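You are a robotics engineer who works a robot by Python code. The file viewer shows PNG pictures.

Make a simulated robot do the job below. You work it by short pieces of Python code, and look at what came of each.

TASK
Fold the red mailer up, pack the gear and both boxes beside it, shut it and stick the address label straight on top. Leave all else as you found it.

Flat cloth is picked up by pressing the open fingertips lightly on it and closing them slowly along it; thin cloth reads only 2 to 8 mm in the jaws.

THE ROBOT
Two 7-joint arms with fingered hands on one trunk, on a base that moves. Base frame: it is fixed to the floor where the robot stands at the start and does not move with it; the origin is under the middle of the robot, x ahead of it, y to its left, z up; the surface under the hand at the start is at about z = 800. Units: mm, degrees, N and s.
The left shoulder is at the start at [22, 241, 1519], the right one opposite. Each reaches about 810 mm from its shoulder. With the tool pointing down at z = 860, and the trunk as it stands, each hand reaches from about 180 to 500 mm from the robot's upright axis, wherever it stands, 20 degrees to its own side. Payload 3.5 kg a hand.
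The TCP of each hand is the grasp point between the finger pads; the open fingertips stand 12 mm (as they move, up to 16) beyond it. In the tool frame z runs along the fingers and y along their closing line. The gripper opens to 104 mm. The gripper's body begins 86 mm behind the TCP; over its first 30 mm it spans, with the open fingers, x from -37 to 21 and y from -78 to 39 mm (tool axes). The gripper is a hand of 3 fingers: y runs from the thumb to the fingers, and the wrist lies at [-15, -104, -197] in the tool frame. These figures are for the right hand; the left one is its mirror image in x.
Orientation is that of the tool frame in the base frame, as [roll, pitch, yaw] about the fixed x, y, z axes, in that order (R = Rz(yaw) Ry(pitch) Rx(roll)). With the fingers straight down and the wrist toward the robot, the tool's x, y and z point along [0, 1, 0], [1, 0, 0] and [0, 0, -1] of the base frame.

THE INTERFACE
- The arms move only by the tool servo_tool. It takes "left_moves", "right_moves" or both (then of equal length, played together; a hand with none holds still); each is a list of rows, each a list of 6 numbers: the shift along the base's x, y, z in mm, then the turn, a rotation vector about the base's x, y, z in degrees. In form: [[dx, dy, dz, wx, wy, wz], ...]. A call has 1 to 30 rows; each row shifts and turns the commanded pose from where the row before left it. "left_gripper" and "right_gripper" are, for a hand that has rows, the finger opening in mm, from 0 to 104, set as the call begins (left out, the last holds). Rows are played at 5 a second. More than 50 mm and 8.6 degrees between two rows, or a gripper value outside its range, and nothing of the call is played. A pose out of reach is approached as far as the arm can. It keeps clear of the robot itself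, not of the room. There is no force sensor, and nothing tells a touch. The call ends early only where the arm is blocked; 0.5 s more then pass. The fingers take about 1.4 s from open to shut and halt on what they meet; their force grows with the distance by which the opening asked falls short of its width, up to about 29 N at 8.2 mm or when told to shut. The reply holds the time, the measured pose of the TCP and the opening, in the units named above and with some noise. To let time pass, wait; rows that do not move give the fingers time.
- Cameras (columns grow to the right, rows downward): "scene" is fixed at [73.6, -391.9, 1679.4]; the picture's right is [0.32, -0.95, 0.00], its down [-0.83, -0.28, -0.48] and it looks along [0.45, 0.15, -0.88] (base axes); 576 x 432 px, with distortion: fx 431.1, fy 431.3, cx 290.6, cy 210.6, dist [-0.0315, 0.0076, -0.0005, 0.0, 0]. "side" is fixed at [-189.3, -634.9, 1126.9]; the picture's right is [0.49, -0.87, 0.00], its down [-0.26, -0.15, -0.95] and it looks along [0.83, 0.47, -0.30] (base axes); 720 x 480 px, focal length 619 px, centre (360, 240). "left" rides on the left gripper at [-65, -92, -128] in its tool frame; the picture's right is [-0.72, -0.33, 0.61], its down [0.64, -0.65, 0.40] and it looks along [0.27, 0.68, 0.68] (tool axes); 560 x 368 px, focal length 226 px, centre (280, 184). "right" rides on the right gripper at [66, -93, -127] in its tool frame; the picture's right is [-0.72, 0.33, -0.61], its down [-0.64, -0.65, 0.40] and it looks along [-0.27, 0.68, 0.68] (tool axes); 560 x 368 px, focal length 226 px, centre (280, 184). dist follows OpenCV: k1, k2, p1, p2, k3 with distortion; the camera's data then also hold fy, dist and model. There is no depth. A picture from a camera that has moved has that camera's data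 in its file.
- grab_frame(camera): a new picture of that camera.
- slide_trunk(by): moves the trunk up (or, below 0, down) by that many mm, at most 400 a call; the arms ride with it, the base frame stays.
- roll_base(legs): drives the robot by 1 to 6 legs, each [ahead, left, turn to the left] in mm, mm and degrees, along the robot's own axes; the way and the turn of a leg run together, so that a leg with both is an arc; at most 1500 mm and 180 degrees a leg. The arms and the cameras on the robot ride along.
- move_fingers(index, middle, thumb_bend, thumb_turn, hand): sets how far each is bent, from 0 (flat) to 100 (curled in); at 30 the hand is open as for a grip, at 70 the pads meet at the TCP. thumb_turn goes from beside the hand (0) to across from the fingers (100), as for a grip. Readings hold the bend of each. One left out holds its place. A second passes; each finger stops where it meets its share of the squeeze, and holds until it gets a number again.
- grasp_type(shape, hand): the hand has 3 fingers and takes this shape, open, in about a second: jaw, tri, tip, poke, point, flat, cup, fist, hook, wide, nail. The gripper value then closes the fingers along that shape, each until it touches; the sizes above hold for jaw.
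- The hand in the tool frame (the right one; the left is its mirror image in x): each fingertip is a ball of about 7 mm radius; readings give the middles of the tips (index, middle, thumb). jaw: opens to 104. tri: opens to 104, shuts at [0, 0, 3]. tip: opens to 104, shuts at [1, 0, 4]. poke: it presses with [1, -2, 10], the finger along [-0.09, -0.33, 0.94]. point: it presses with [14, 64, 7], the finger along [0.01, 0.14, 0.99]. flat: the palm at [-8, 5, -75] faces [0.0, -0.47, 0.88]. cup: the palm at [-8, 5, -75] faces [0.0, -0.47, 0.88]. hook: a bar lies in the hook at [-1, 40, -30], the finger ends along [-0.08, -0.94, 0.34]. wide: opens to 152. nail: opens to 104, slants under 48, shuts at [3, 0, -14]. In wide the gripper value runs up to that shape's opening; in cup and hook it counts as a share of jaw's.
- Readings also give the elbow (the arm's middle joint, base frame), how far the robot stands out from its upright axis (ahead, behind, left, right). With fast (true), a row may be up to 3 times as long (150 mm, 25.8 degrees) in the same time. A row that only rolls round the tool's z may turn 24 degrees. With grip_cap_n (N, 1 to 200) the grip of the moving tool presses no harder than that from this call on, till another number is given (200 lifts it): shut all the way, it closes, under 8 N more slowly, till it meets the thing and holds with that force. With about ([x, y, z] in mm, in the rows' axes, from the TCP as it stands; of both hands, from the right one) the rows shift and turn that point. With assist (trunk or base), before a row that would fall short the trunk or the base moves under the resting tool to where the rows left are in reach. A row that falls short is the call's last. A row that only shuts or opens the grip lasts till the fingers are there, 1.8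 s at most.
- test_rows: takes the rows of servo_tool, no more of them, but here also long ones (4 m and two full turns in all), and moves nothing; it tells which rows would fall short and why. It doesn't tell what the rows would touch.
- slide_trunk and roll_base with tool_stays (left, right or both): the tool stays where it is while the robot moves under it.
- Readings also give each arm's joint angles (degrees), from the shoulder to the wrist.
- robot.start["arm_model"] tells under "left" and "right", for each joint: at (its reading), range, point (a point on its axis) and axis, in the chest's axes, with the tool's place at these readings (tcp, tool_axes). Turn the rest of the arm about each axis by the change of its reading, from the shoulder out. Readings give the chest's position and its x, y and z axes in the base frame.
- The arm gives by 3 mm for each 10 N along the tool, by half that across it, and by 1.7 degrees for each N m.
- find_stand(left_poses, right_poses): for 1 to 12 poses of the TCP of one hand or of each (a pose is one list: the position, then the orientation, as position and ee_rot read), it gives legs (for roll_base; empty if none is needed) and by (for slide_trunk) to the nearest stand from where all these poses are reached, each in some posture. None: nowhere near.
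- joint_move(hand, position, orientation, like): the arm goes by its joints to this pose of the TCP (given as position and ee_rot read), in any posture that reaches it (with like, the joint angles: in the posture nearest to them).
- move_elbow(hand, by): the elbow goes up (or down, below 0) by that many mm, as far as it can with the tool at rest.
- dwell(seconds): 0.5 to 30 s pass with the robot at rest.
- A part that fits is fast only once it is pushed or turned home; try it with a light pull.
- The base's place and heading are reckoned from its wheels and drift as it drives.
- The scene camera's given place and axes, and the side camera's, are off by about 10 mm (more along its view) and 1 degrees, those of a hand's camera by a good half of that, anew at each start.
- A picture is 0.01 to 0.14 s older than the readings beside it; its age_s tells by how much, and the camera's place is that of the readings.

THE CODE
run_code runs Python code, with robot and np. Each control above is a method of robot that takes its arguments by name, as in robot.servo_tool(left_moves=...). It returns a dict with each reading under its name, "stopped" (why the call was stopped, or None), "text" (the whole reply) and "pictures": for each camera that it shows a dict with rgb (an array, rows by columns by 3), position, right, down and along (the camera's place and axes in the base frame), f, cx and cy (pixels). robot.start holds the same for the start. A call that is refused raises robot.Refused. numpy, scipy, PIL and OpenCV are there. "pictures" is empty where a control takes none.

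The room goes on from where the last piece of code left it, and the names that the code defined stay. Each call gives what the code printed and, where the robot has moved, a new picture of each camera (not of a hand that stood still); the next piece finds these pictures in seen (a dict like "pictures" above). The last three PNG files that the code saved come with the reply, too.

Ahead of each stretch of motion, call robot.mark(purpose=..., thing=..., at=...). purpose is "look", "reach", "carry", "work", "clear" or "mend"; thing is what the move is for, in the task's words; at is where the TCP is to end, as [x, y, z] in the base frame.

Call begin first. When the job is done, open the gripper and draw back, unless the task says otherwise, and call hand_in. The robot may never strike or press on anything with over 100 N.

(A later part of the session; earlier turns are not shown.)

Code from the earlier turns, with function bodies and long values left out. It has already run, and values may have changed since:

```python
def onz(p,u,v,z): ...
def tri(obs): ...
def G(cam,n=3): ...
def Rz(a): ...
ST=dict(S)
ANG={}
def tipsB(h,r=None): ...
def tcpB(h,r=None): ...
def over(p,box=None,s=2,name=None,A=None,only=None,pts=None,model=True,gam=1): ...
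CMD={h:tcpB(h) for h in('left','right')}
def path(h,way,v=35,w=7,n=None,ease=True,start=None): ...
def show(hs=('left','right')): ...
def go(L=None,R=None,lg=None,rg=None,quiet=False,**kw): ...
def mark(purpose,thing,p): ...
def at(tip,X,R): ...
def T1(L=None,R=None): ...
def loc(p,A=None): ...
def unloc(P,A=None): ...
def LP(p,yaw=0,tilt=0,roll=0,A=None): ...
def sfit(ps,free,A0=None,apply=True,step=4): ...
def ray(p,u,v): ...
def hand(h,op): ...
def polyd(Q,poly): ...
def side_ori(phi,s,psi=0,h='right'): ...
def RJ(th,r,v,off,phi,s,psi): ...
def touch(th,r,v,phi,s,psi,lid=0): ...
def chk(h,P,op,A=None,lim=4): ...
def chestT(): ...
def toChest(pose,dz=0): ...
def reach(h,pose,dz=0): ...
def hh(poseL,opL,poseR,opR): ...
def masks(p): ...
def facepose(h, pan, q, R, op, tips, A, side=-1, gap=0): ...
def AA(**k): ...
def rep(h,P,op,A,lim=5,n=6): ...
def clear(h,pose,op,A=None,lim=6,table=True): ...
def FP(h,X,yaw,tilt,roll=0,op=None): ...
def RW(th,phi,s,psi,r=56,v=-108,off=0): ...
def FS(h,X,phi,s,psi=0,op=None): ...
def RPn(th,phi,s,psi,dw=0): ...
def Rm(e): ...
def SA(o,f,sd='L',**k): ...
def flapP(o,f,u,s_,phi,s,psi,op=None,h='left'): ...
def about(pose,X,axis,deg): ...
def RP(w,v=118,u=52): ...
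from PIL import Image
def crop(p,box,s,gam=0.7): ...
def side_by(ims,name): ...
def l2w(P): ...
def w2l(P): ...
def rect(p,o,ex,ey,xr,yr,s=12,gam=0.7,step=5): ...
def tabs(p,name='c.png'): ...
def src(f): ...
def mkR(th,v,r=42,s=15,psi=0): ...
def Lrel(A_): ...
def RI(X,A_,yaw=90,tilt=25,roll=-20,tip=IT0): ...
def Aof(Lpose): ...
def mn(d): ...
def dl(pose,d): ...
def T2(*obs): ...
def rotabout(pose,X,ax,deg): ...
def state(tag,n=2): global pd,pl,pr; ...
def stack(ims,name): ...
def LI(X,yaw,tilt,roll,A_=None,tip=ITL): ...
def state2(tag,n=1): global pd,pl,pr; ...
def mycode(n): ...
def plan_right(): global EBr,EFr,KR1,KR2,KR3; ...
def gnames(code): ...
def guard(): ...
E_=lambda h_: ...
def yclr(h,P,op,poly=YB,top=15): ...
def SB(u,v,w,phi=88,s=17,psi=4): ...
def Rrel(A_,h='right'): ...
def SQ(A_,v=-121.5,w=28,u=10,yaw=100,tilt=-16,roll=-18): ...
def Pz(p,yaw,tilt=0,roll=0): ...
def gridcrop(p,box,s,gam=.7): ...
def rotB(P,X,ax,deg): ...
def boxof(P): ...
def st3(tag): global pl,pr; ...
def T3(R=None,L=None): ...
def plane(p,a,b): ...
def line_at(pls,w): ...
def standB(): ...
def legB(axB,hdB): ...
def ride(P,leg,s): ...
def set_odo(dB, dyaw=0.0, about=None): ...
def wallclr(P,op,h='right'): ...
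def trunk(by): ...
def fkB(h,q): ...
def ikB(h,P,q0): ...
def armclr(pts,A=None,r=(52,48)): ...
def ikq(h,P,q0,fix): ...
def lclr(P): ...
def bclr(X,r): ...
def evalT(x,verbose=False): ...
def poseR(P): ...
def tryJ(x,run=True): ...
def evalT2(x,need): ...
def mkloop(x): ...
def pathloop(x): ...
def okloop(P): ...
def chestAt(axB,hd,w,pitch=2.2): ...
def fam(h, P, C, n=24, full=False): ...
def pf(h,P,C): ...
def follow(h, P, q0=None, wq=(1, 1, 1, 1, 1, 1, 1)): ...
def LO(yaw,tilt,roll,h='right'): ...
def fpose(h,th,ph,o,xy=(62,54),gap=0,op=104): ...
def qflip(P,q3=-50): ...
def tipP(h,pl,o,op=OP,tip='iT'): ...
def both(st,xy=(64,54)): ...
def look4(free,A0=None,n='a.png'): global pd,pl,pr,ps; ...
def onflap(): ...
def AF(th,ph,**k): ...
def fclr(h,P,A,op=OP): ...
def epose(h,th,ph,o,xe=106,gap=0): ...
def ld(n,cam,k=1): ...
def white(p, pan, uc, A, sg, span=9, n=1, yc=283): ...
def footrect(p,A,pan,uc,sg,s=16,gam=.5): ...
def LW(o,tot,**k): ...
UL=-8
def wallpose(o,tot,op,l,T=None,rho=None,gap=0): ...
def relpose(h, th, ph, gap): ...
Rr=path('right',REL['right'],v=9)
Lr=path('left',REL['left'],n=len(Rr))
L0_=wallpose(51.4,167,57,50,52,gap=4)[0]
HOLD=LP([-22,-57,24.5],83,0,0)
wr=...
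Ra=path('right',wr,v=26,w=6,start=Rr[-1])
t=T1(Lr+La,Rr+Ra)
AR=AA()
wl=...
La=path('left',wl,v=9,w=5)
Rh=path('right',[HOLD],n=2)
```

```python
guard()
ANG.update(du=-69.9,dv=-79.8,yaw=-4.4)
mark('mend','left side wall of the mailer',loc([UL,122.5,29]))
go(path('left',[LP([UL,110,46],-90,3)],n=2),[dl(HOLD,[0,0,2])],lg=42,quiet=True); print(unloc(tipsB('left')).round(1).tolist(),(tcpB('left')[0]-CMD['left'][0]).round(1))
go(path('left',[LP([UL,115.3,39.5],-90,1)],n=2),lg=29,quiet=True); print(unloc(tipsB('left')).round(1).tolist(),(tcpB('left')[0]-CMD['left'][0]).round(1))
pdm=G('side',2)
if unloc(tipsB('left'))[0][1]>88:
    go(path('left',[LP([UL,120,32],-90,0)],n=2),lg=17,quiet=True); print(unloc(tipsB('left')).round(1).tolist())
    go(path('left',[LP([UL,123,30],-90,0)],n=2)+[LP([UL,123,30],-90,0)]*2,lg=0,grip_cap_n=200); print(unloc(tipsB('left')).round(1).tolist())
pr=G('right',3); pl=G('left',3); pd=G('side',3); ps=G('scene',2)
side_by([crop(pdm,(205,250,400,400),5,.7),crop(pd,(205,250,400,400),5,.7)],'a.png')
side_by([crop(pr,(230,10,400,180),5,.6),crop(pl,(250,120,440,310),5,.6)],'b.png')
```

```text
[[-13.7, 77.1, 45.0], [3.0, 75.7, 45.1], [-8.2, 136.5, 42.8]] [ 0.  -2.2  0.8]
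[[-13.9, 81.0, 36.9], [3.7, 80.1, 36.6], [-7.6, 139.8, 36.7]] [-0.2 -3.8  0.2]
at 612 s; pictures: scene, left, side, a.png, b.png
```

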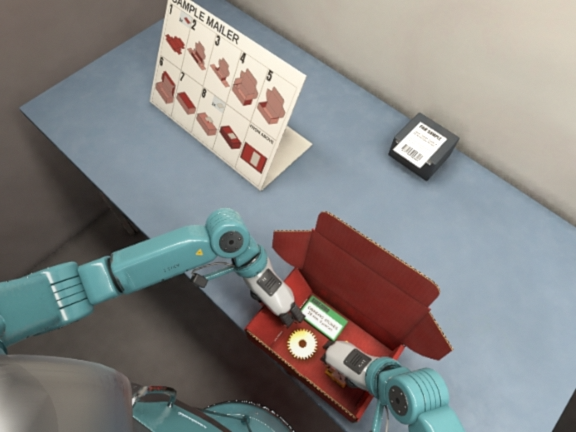

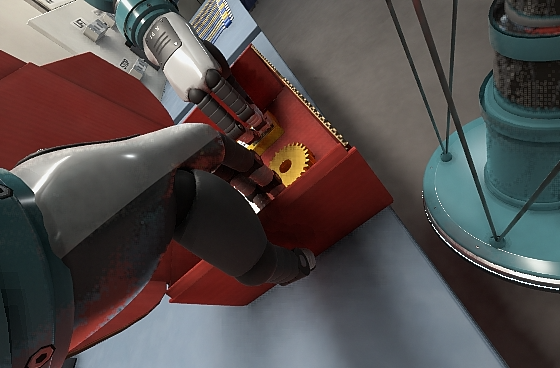

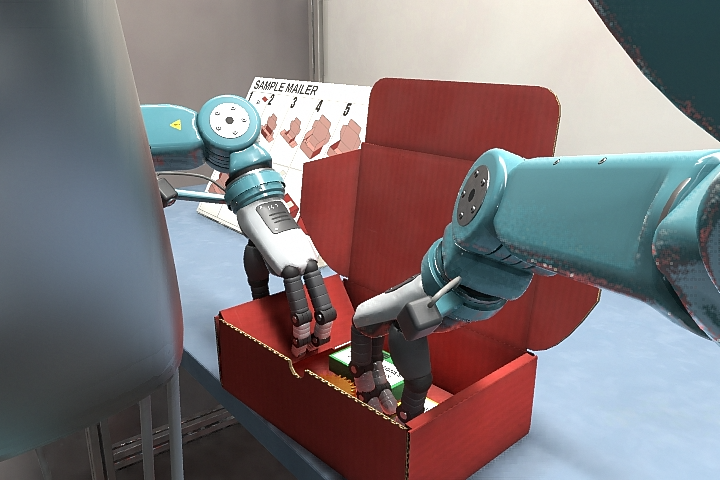

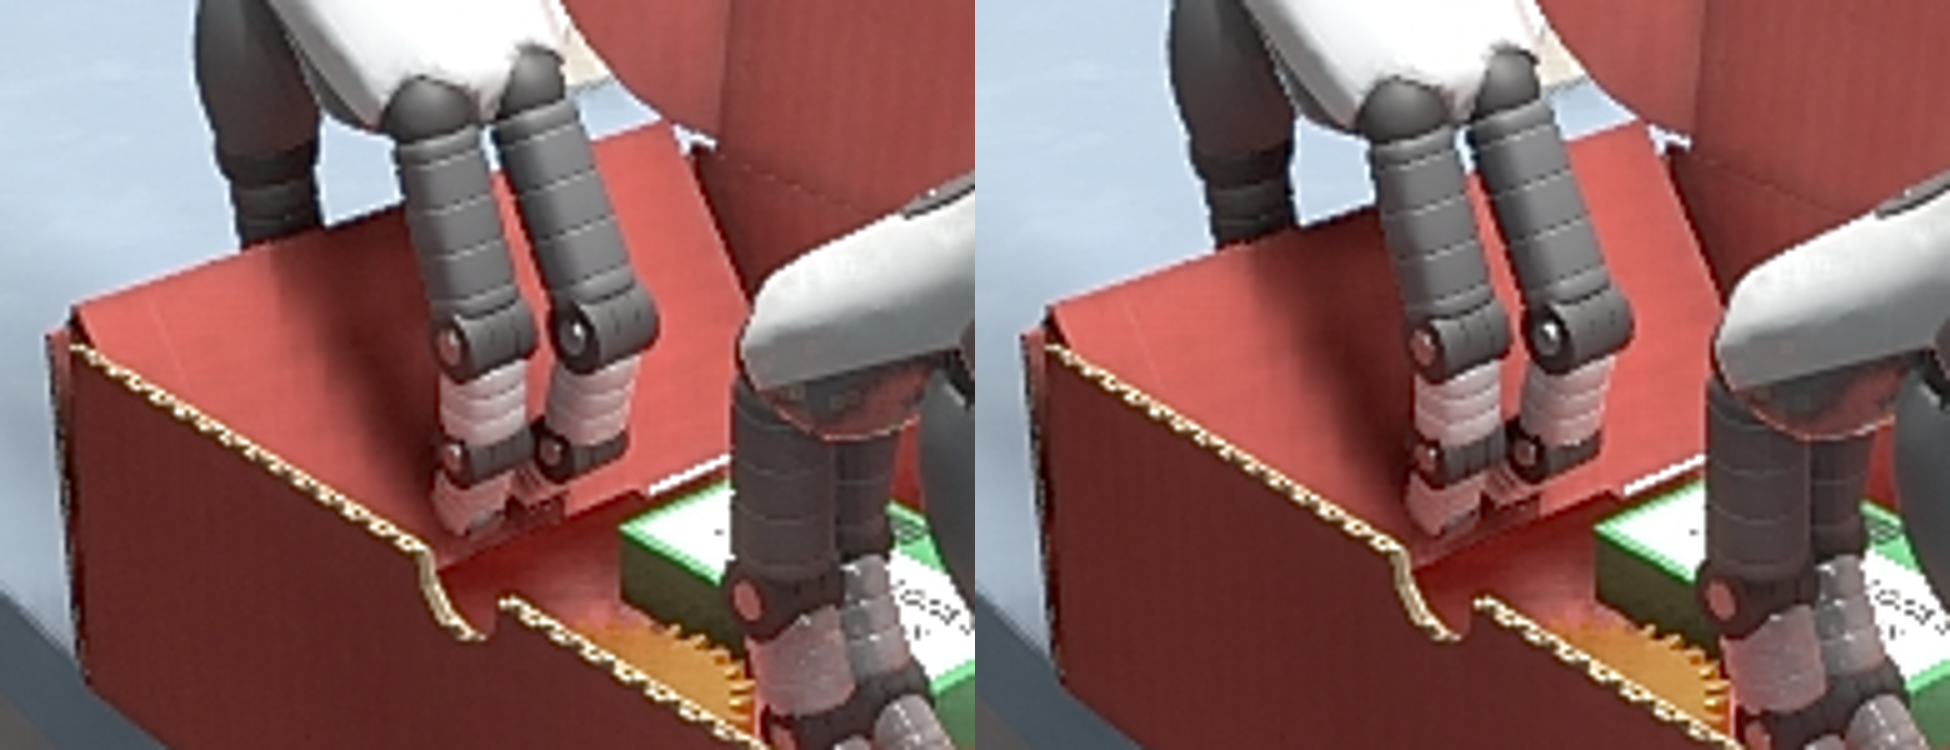

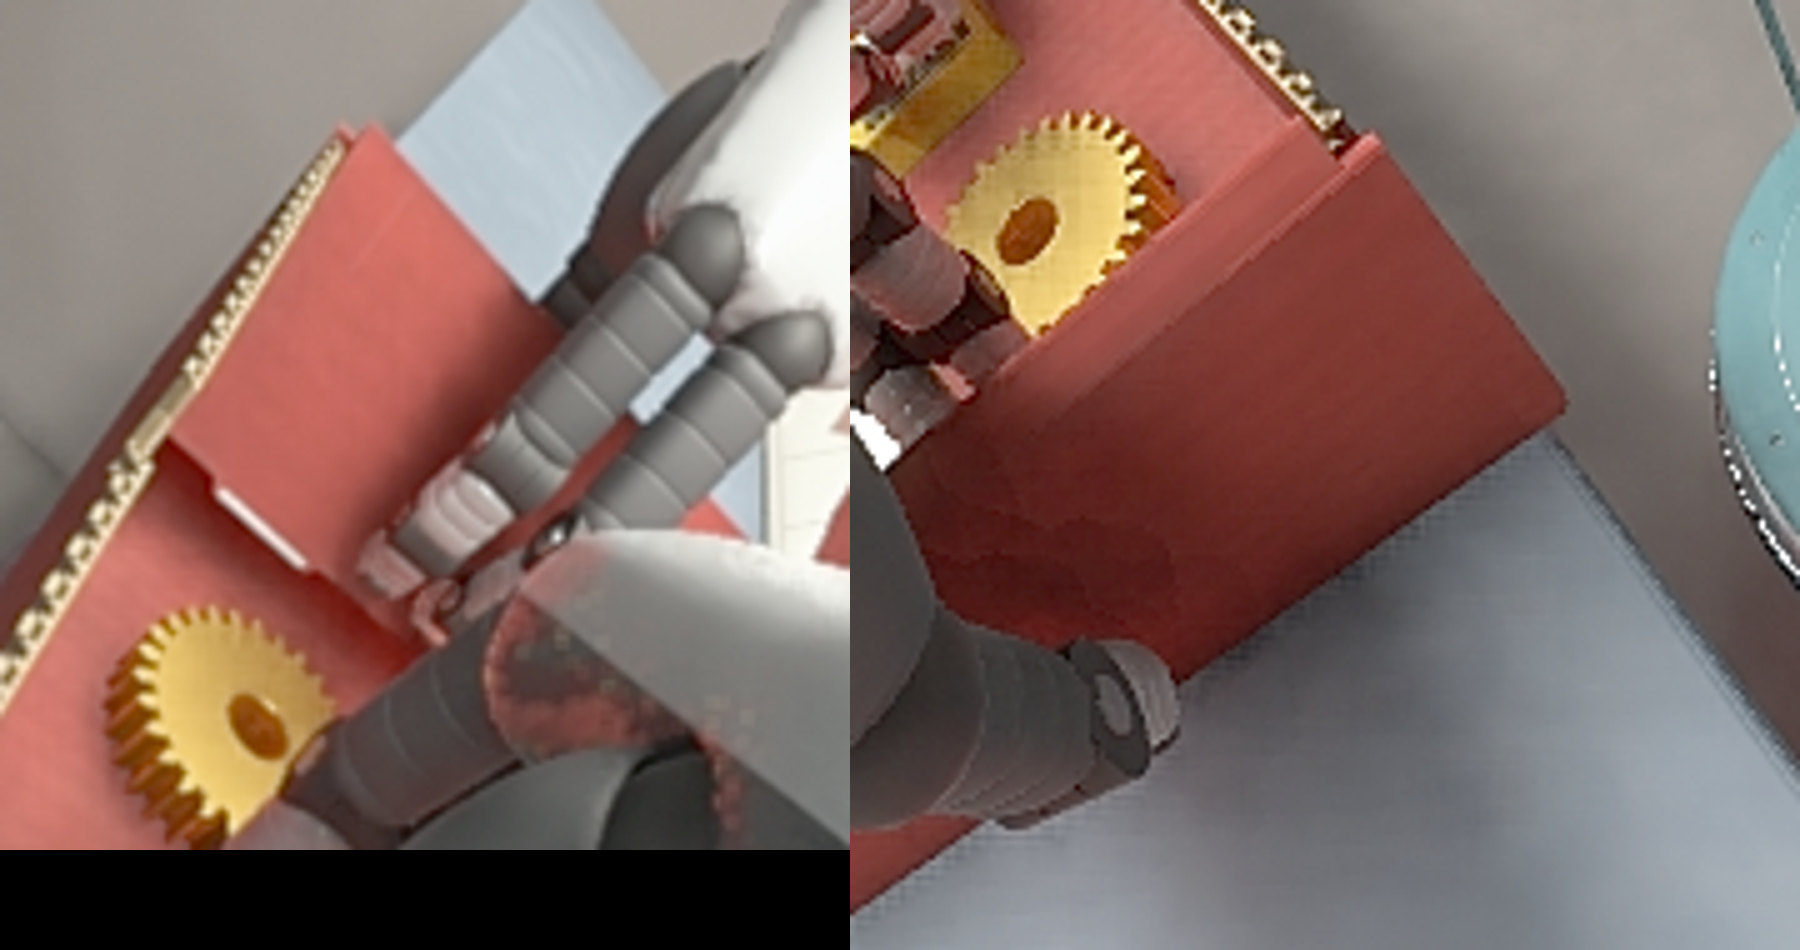

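```python
guard()
def lt(): print(unloc(tipsB('left')).round(1).tolist(),(tcpB('left')[0]-CMD['left'][0]).round(1),ST['left_opening'])
go([LP([UL-1,114.5,35],-90,1),LP([UL-2,115,31],-90,1)],quiet=True); lt()
if unloc(tipsB('left'))[0][1]>87:
    go([LP([UL-2,118,28.5],-90,0),LP([UL-2,121,27],-90,0),LP([UL-2,123,27],-90,0),LP([UL-2,123,27],-90,0)],lg=0,grip_cap_n=200,quiet=True); lt()
pr=G('right',3); pl=G('left',3); pd=G('side',3); ps=G('scene',2)
side_by([crop(pd,(205,250,400,400),5,.7)],'a.png')
side_by([crop(pr,(230,10,400,180),5,.6),crop(pl,(250,120,440,310),5,.6)],'b.png'); show()
```

```text
[[-17.6, 101.1, 25.7], [-0.2, 100.2, 25.7], [-11.1, 132.1, 25.9]] [-1.3  1.2 -2.5] 24.0
[[-16.5, 111.4, 23.6], [-0.8, 110.7, 24.1], [-12.1, 129.8, 25.6]] [-0.8 -1.9 -0.2] 10.4
left tcp [-71.26  41.71  26.8 ] ytr [-94.3   0.1   0. ] err [-0.83 -1.89 -0.2 ] 0.14 open 10.4 q [15.8, 22.4, -32.3, 89.3, -120.5, 72.3, 113.1]
   tips [[-77.8, 32.6, 23.6], [-62.2, 30.6, 24.1], [-72.0, 50.6, 25.6]] tool [[-5.8, 9.6, 3.2], [9.9, 10.4, 2.7], [-1.4, -8.8, 1.2]] [70.0, 69.0, 66.0, 100.0]
right tcp [ -96.18 -133.33   30.  ] ytr [78.4  0.2  0. ] err [-0.03  1.39  3.5 ] 0.23 open 13.4 q [32.7, 33.4, -67.7, 94.7, 62.4, -46.8, -36.5]
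   tips [[-99.2, -117.6, 26.3], [-82.1, -121.6, 26.1], [-99.4, -148.8, 27.0]] tool [[6.1, 14.8, 3.8], [-11.4, 14.3, 3.9], [0.1, -15.8, 2.9]] [64.0, 64.0, 65.0, 100.0]
chest [-416.83  -43.74  528.  ] pitch 2.7 t 617.6
at 618 s; pictures: scene, left, side, a.png, b.png
```

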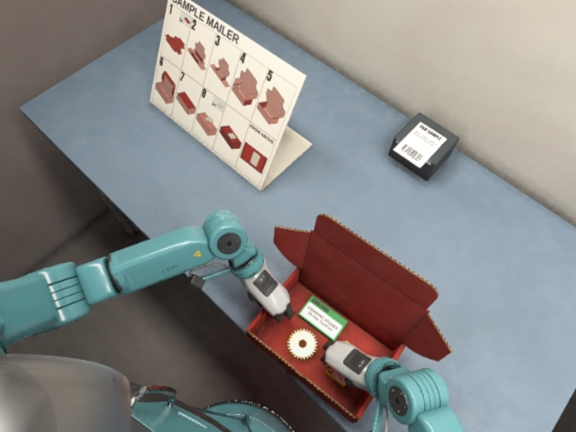

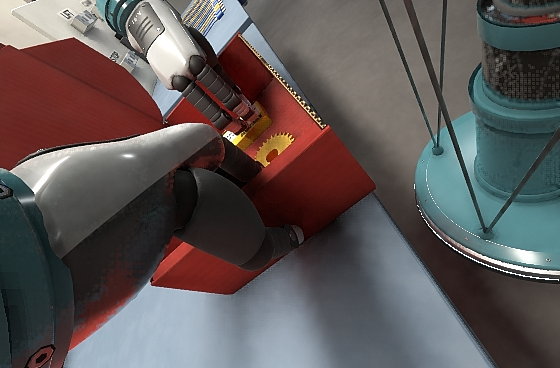

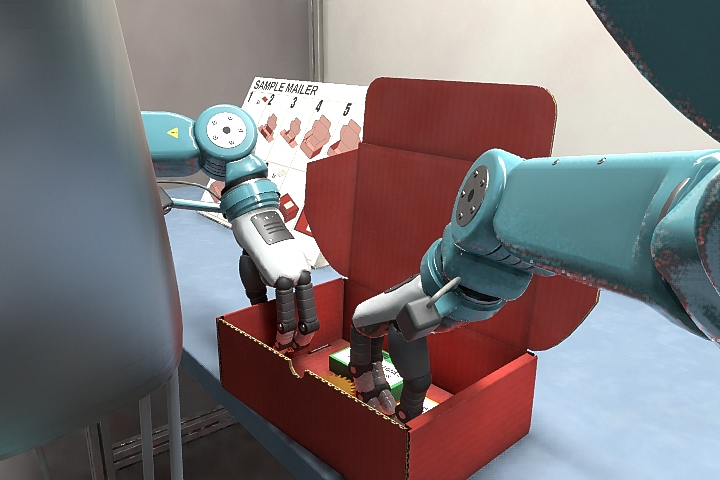

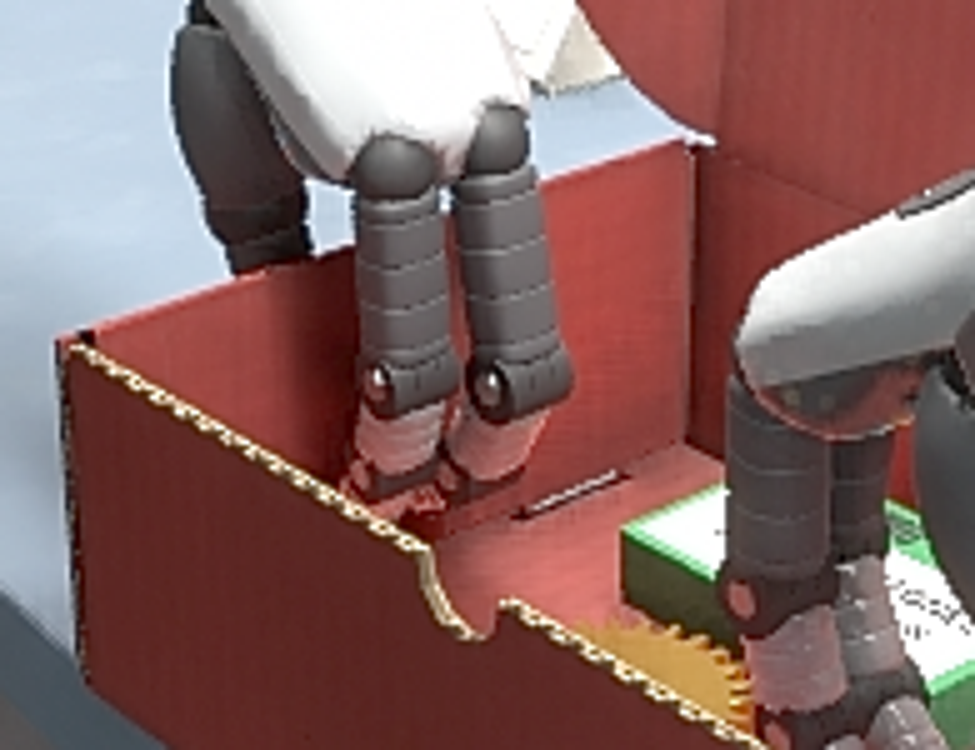

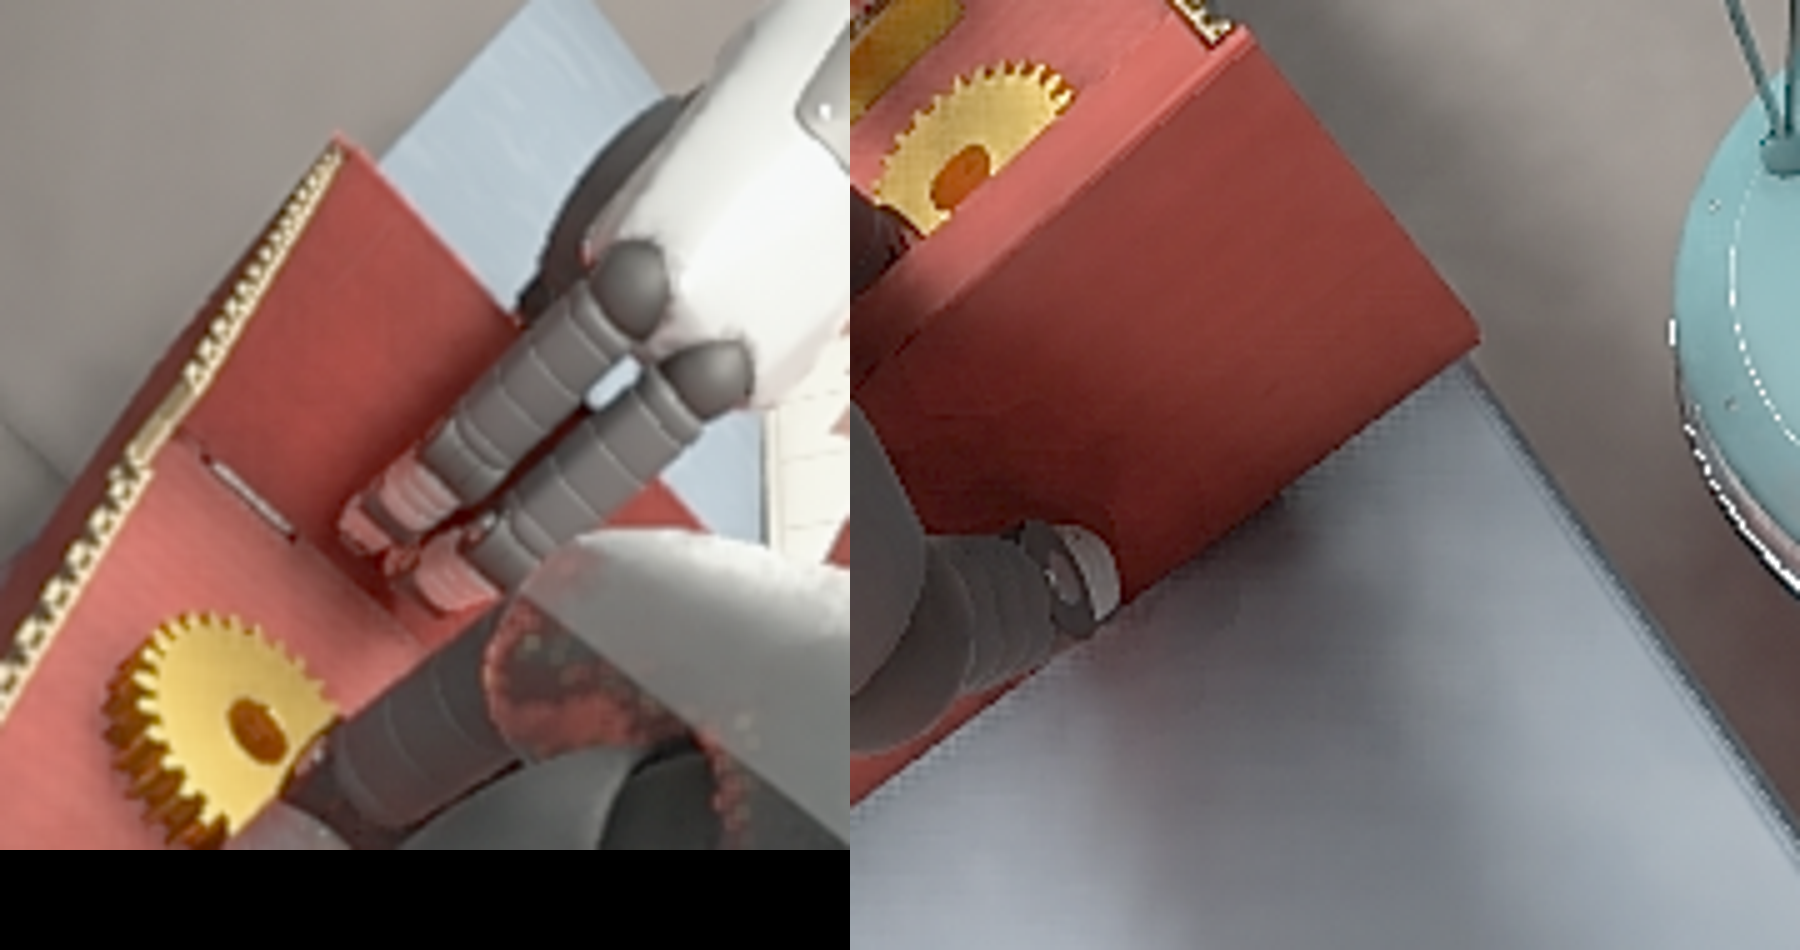

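```python
guard()
pr=G('right',5); pl=G('left',5); pd=G('side',6); ps=G('scene',3)
ANG.update(oL=90,sL=88,iL=92,lid=-3,dL=12)
sfit([ps,pd,pl,pr],['du','dv','yaw','lid','dL','oL'],step=2)
print('white',white(pr,'iL',-42,ANG,1,yc=285),white(pd,'iL',42,ANG,1,yc=285))
side_by([Image.fromarray(over(pl,(295,105,345,150),16,gam=.6,model=False)),Image.fromarray(over(pr,(280,25,320,70),16,gam=.6,model=False))],'a.png')
side_by([rect(pl,[-77,0,0],[0,-1,0],[0,0,1],(-135,-108),(64,88),s=22,gam=.6),rect(pd,[-77,0,0],[0,-1,0],[0,0,1],(-135,-108),(64,88),s=22,gam=.6),rect(pr,[-77,0,0],[0,-1,0],[0,0,1],(-135,-108),(64,88),s=22,gam=.6)],'b.png')
stack([footrect(pr,ANG,'iL',-42,1),footrect(pd,ANG,'iL',42,1)],'c.png')
print(unloc(tipsB('left')).round(1))
```

```text
{'du': -70.6, 'dv': -80.1, 'yaw': -4.1, 'lid': -1.2, 'dL': 16.1, 'oL': 91.0} cost 3615 -> 1792
white (3.44, np.float64(283.8)) (3.26, np.float64(284.1))
[[-15.2 111.9  23.6]
 [  0.5 111.   24.1]
 [-10.7 130.3  25.6]]
at 618 s; pictures: a.png, b.png, c.png
```

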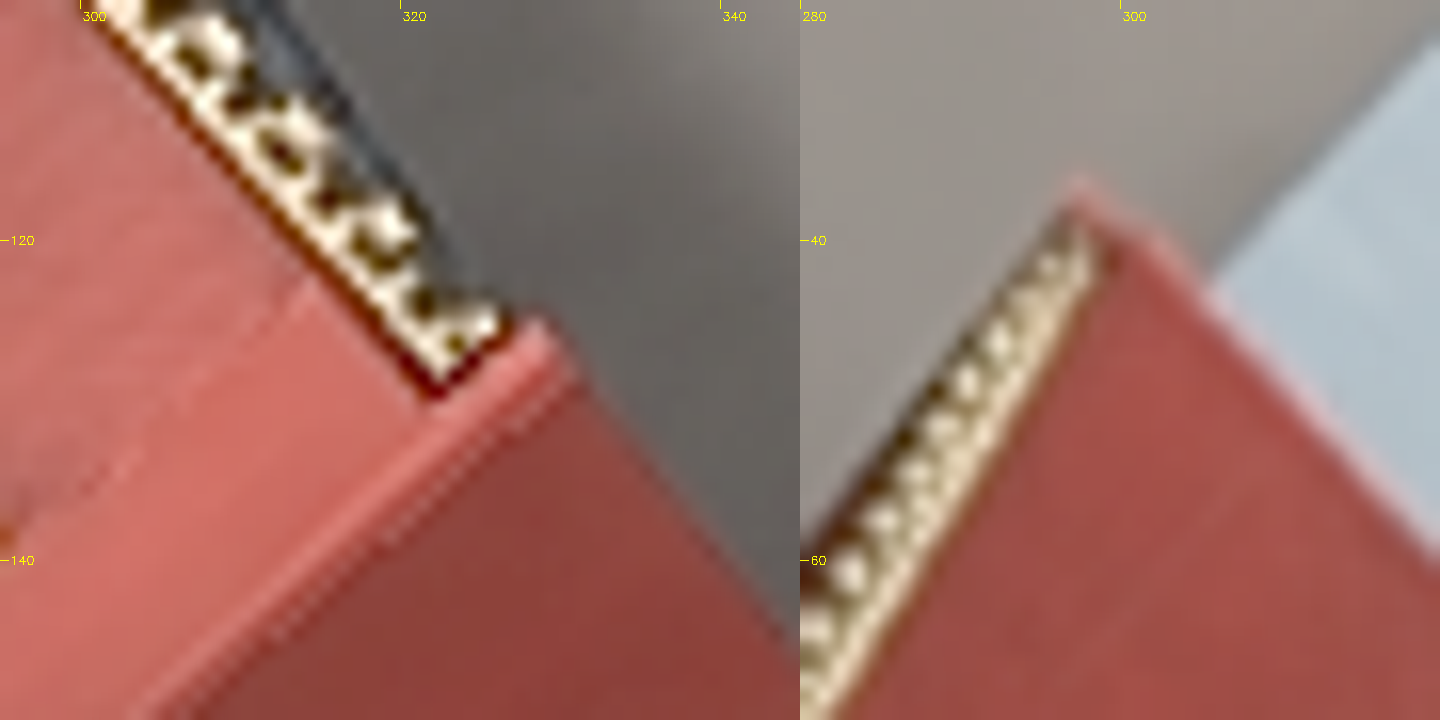

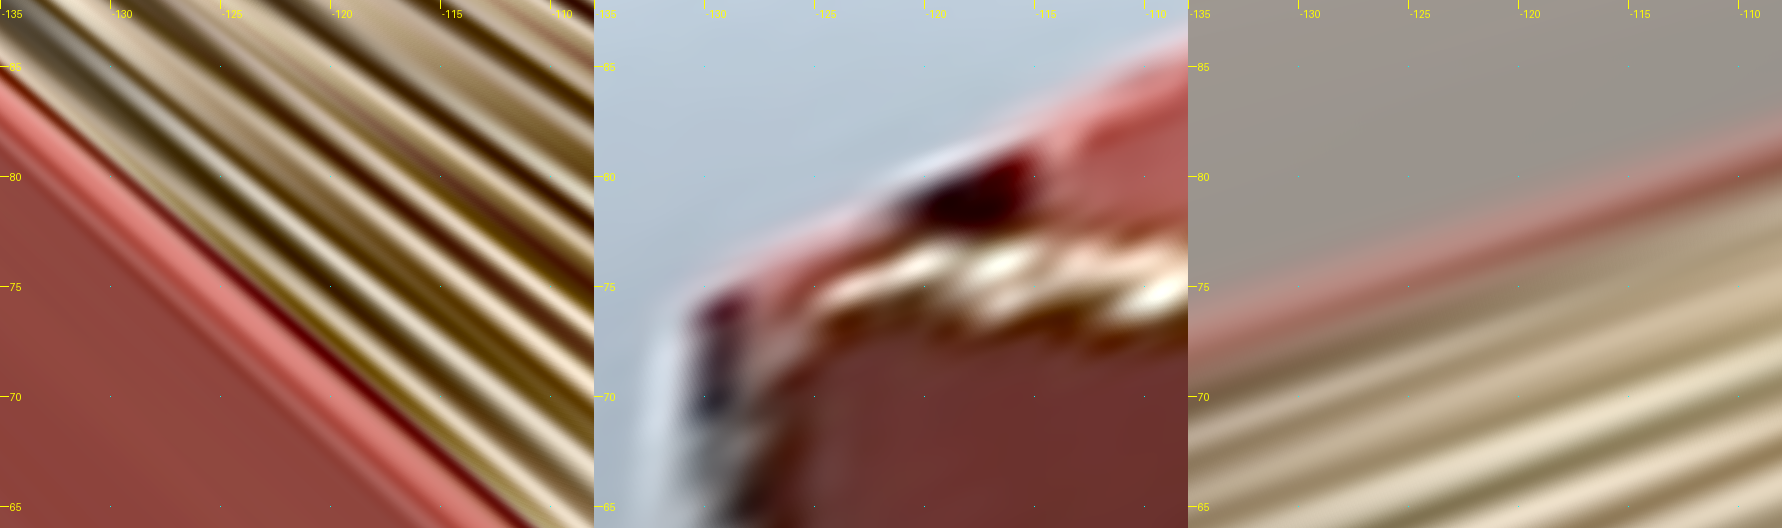

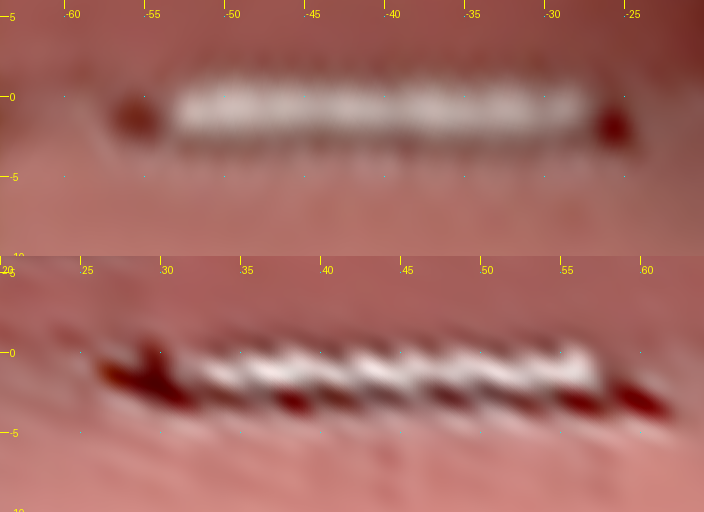

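```python
guard()
X,e_=tri([(pl,314.2,122.6),(pr,302,39.5)]); cn=w2l(X); print('spine inner corner',cn.round(1),e_)
X,e_=tri([(pl,328.7,124.6),(pr,297.3,35.8)]); print('outer wall top corner',w2l(X).round(1),e_)
d30=Rz(ANG['yaw'])@[30,0,0]
AN=AA(du=ANG['du']+d30[0],dv=ANG['dv']+d30[1])
OPP=22; TP=(hand('right',OPP)['iT'][0,:3]+hand('right',OPP)['mT'][0,:3])/2
HV=at(TP,loc([-58,cn[1]-2,cn[2]+7+7],AN),LO(90,0,0))
wr=[dl(CMD['right'],[0,0,35]),LP([-22,-45,105],84,0,0),dl(HV,[0,-45,18]),HV]
Ra=path('right',wr,v=28,w=6); k0=next(i for i,p in enumerate(Ra) if unloc(p[0])[2]>98)
Lt=dl(CMD['left'],[30,-1.5,0]); La=[CMD['left']]*k0+path('left',[Lt],n=len(Ra)-k0-1)+[Lt]
print(len(Ra),k0,[hh(a,8,b,OPP) for a,b in zip(La,Ra)][-4:],clear('right',HV,OPP,AN,lim=12),follow('right',Ra)[-1])
t=T1(La,Ra); print(t)
if 'every row' in t and min(hh(a,8,b,OPP)[1] for a,b in zip(La,Ra))>2:
    mark('mend','left side wall of the mailer',HV[0])
    go(La,Ra[:],rg=OPP,quiet=True); ANG.update(AN)
    pr=G('right',3); pl=G('left',3); pd=G('side',3); ps=G('scene',3)
    sfit([ps,pd,pl,pr],['du','dv','yaw','lid'],step=2)
    print(unloc(tipsB('right')).round(1),unloc(tipsB('left')).round(1),(tcpB('right')[0]-CMD['right'][0]).round(1))
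    side_by([Image.fromarray(over(pl,(265,70,355,160),9,gam=.6,model=False)),Image.fromarray(over(pr,(215,150,315,250),9,gam=.6,model=False))],'a.png')
```

```text
spine inner corner [-74.3 119.9  79.2] [array([-0.5,  0.4]), array([-0.2, -0.3])]
outer wall top corner [-79.4 125.8  76.4] [array([ 0.1, -0.1]), array([0., 0.])]
10 3 [('i/m', 16.9), ('i/mT', 9.2), ('palm/m', 10.8), ('palm/m', 8.5)] {'iT-sL': 7.2, 'mT-sL': 7.2, 'iT-iL': 7.6, 'mT-iL': 7.6, 'iT-oL': 9.5, 'mT-oL': 9.5} (array([ 42.15,  10.8 , -72.01,  90.18,  54.53, -58.97, -23.82]), np.float64(0.0017711122342652134))
every row is in reach
{'du': -45.5, 'dv': -82.3, 'yaw': -7.5, 'lid': -0.2} cost 3956 -> 1203
[[-69.4 112.8  93.5]
 [-52.8 114.4  93.8]
 [-61.6  76.9  93.6]] [[-13.7 113.8  24.3]
 [ -1.  113.2  23.7]
 [-12.8 131.3  25.3]] [-1.2 -1.  -0.1]
at 620 s; pictures: scene, right, left, side, a.png
```

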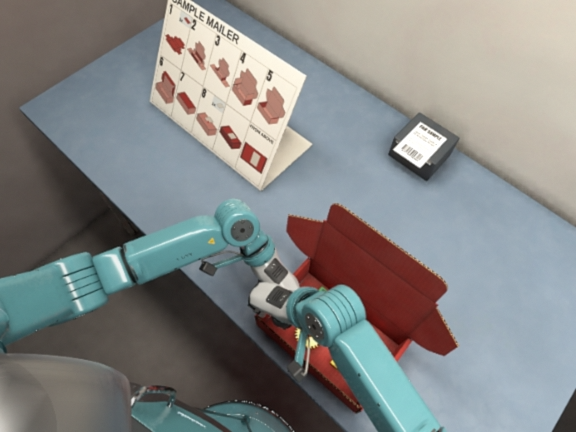

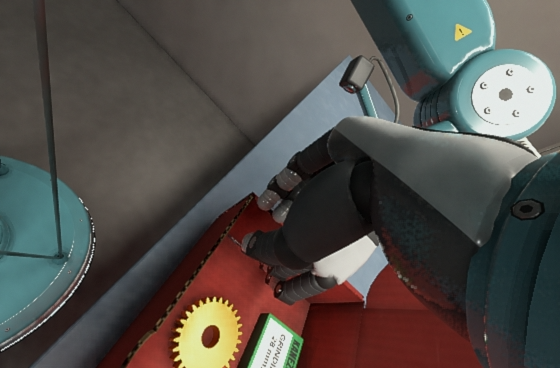

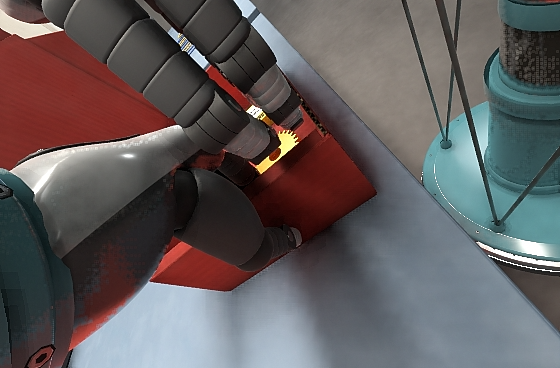

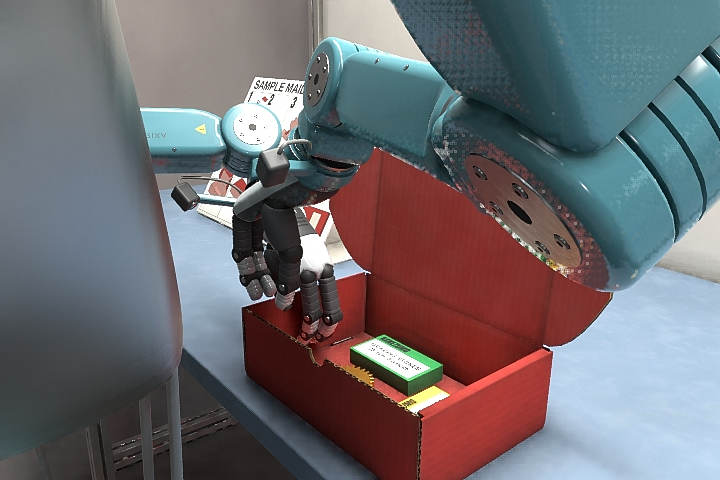

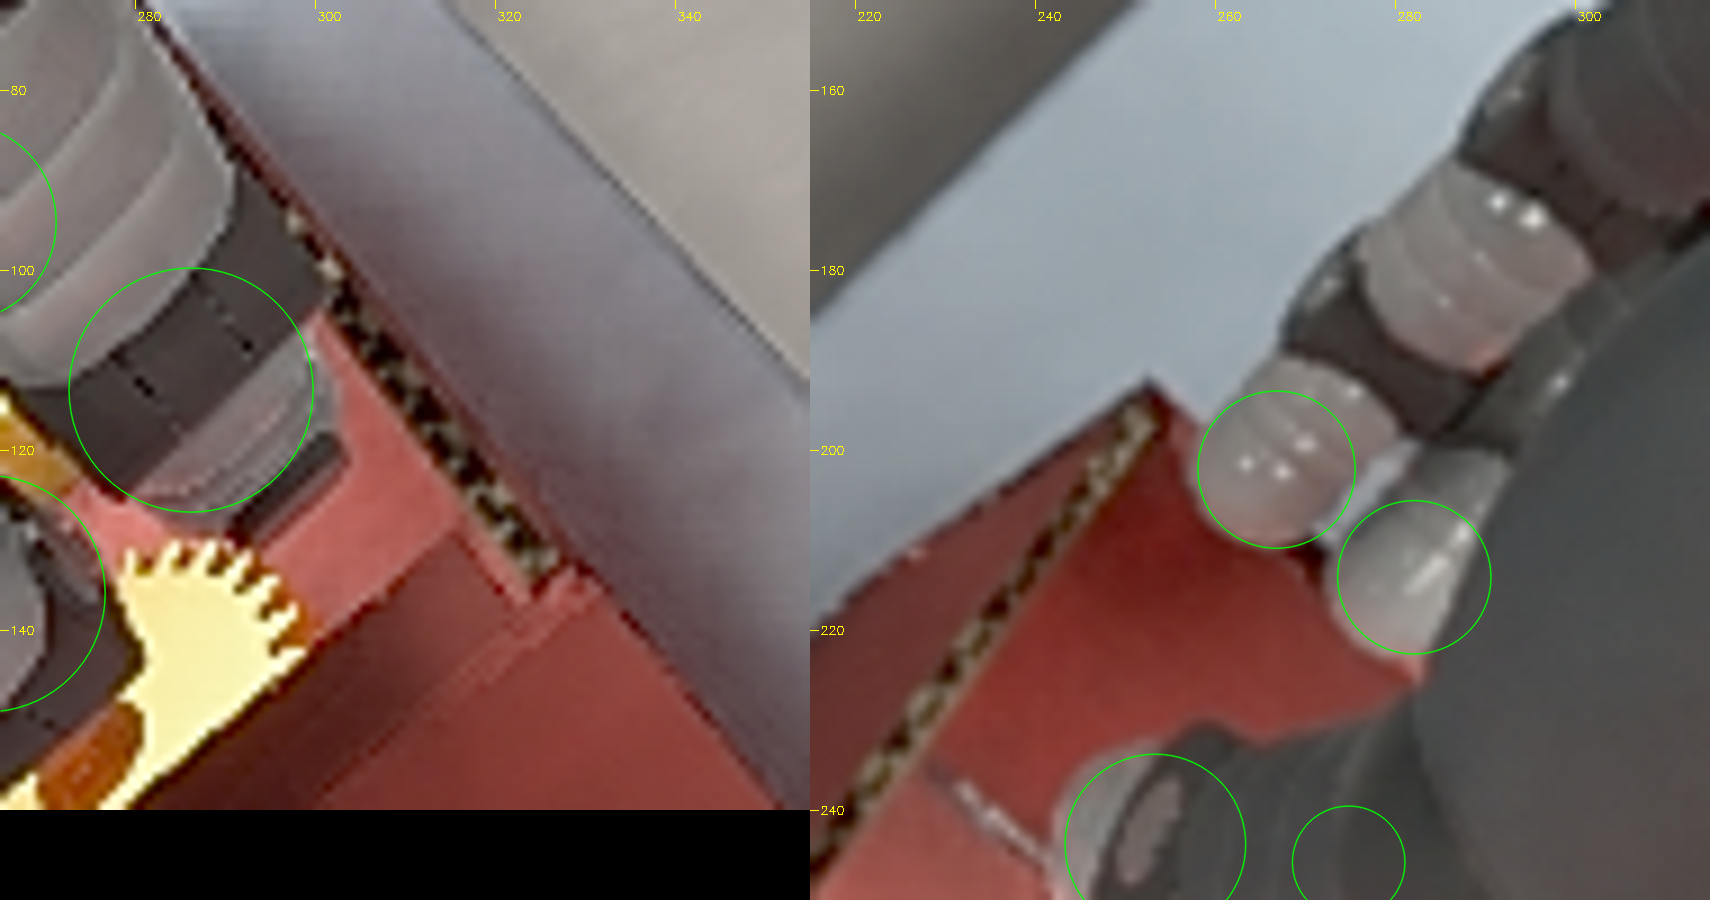

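```python
guard()
X,e_=tri([(pl,329.2,132.6),(pr,252.5,191.8)]); oc=w2l(X); print('outer corner',oc.round(1),e_)
zc=l2w([0,0,oc[2]+2.8])[0][2]; cn=w2l(onz(pl,315.5,128.5,zc)); print('inner corner',cn.round(1))
tp=unloc(tipsB('right'))[:2].mean(0); print(tp)
def st4(tag,n=3):
    global pl,pr,pd
    pl=G('left',n); pr=G('right',n); pd=G('side',n+2)
    print(tag,'R',unloc(tipsB('right'))[:2].round(1).tolist(),'errR',(tcpB('right')[0]-CMD['right'][0]).round(1),'L',unloc(tipsB('left')).round(1).tolist(),'errL',(tcpB('left')[0]-CMD['left'][0]).round(1),ST['left_opening'],'white',white(pd,'iL',42,ANG,1,yc=285),ST['clock'])
    a=crop(pl,(290,105,340,155),7,.6); b=crop(pd,(322,325,372,355),11,.6); c=footrect(pr,ANG,'iL',-42,1,s=14)
    o=Image.new('RGB',(a.width+b.width+c.width,350)); o.paste(a,(0,0)); o.paste(b,(a.width,0)); o.paste(c,(a.width+b.width,0)); return o
i0=st4('before')
dv_=cn[1]-1.8-tp[1]; dw_=cn[2]+7.5-tp[2]; print(dv_,dw_)
c0=CMD['right']
def Rd(dv,dw): 
    P=dl(c0,[3,dv,dw]); return rotabout(P,P[0]+P[1]@TP,[0,0,1.],-3.4)
mark('mend','left side wall of the mailer',Rd(dv_,dw_)[0])
go(R=[Rd(dv_*.7,-1.5),Rd(dv_,dw_*.6),Rd(dv_,dw_-2),Rd(dv_,dw_-5)],quiet=True); i1=st4('touch')
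stack([i0,i1],'a.png')
```

```text
outer corner [-79.9 125.4  75.3] [array([ 0.1, -0.1]), array([0.1, 0. ])]
inner corner [-75.7 119.   78.1]
[-61.11 113.62  93.62]
before R [[-69.4, 112.8, 93.5], [-52.8, 114.4, 93.8]] errR [-1.2 -1.  -0.1] L [[-13.7, 113.8, 24.3], [-1.0, 113.2, 23.7], [-12.8, 131.3, 25.3]] errL [-2.3 -0.  -0.3] 8.5 white (3.46, np.float64(284.2)) 620.0
3.6249524144584626 -7.978667967715808
touch R [[-65.9, 117.3, 86.7], [-49.0, 119.2, 86.6]] errR [-0.1  2.4  5.7] L [[-20.9, 114.7, 23.8], [1.1, 113.0, 24.6], [-12.1, 130.7, 25.6]] errL [-0.3 -0.3 -0.2] 7.6 white (3.59, np.float64(284.2)) 621.3
at 621 s; pictures: scene, right, side, a.png
```

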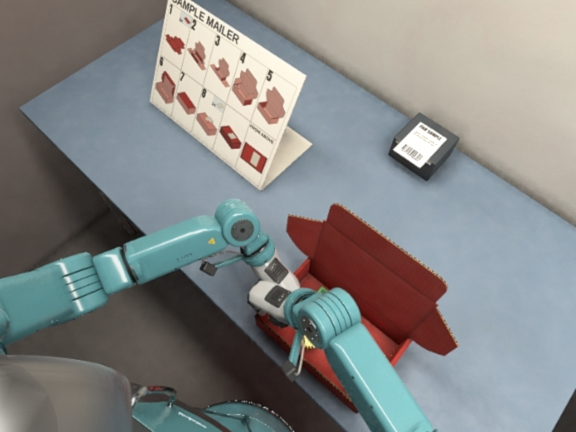

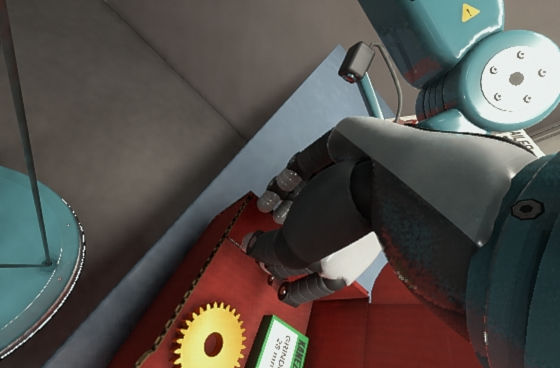

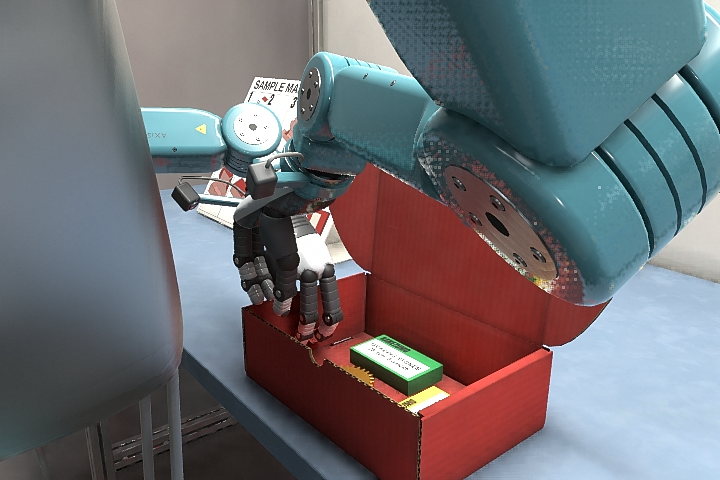

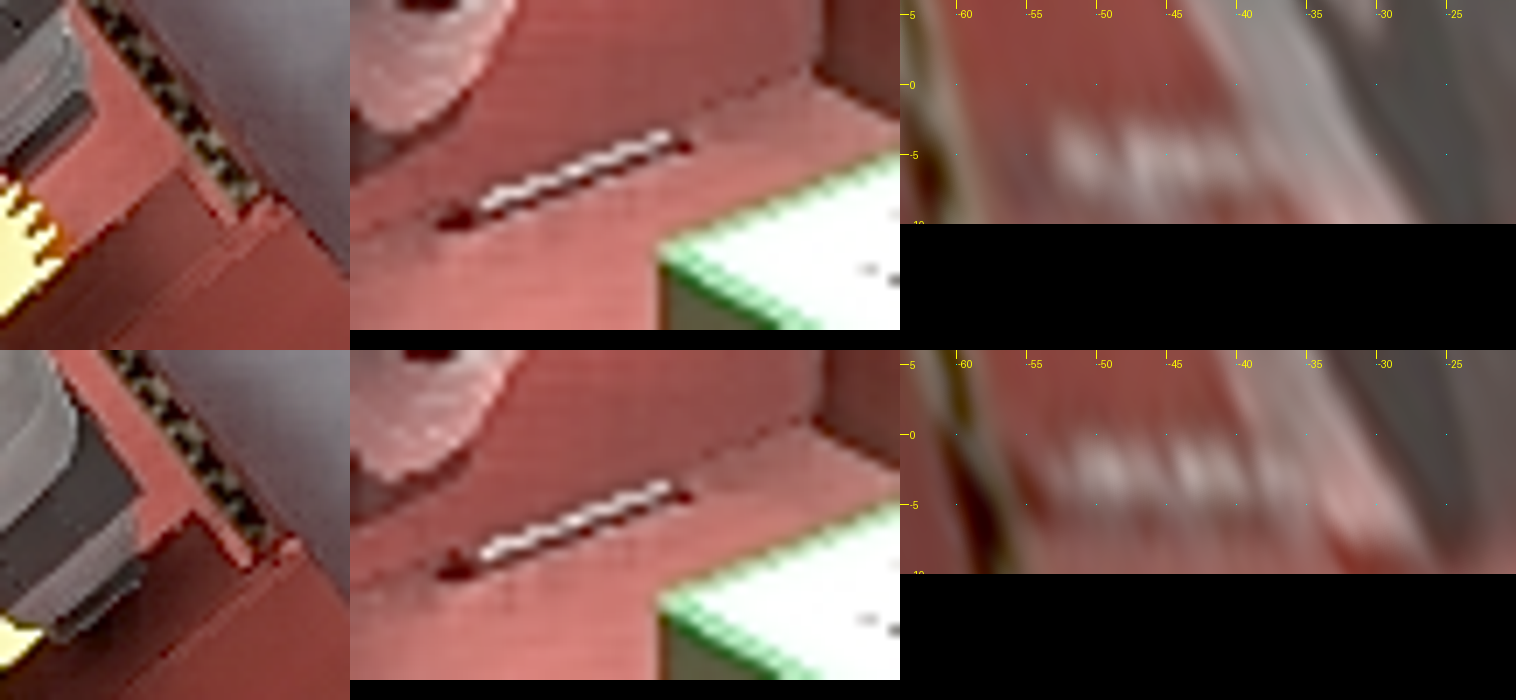

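```python
guard()
go(L=[dl(CMD['left'],[0,0,-1.5])],grip_cap_n=6,quiet=True); i2=st4('eased')
go(R=[Rd(dv_-.5,dw_-8),Rd(dv_-1.2,dw_-11),Rd(dv_-2,dw_-13.5)],quiet=True); i3=st4('press')
stack([i1,i2,i3],'a.png')
```

```text
eased R [[-64.6, 117.4, 85.9], [-47.9, 118.7, 87.0]] errR [1.3 0.4 5.4] L [[-18.5, 111.7, 23.7], [-1.5, 111.1, 25.4], [-14.0, 131.4, 24.8]] errL [-1.8 -1.   1.4] 10.1 white (3.61, np.float64(284.7)) 622.1
press R [[-66.1, 116.8, 83.4], [-48.9, 117.1, 83.7]] errR [-0.3  1.4 11.7] L [[-18.1, 112.8, 22.4], [-0.3, 112.2, 22.7], [-12.6, 134.1, 24.0]] errL [-1.2  0.   0.1] 11.1 white (3.18, np.float64(286.1)) 623.7
at 624 s; pictures: scene, left, side, a.png
```

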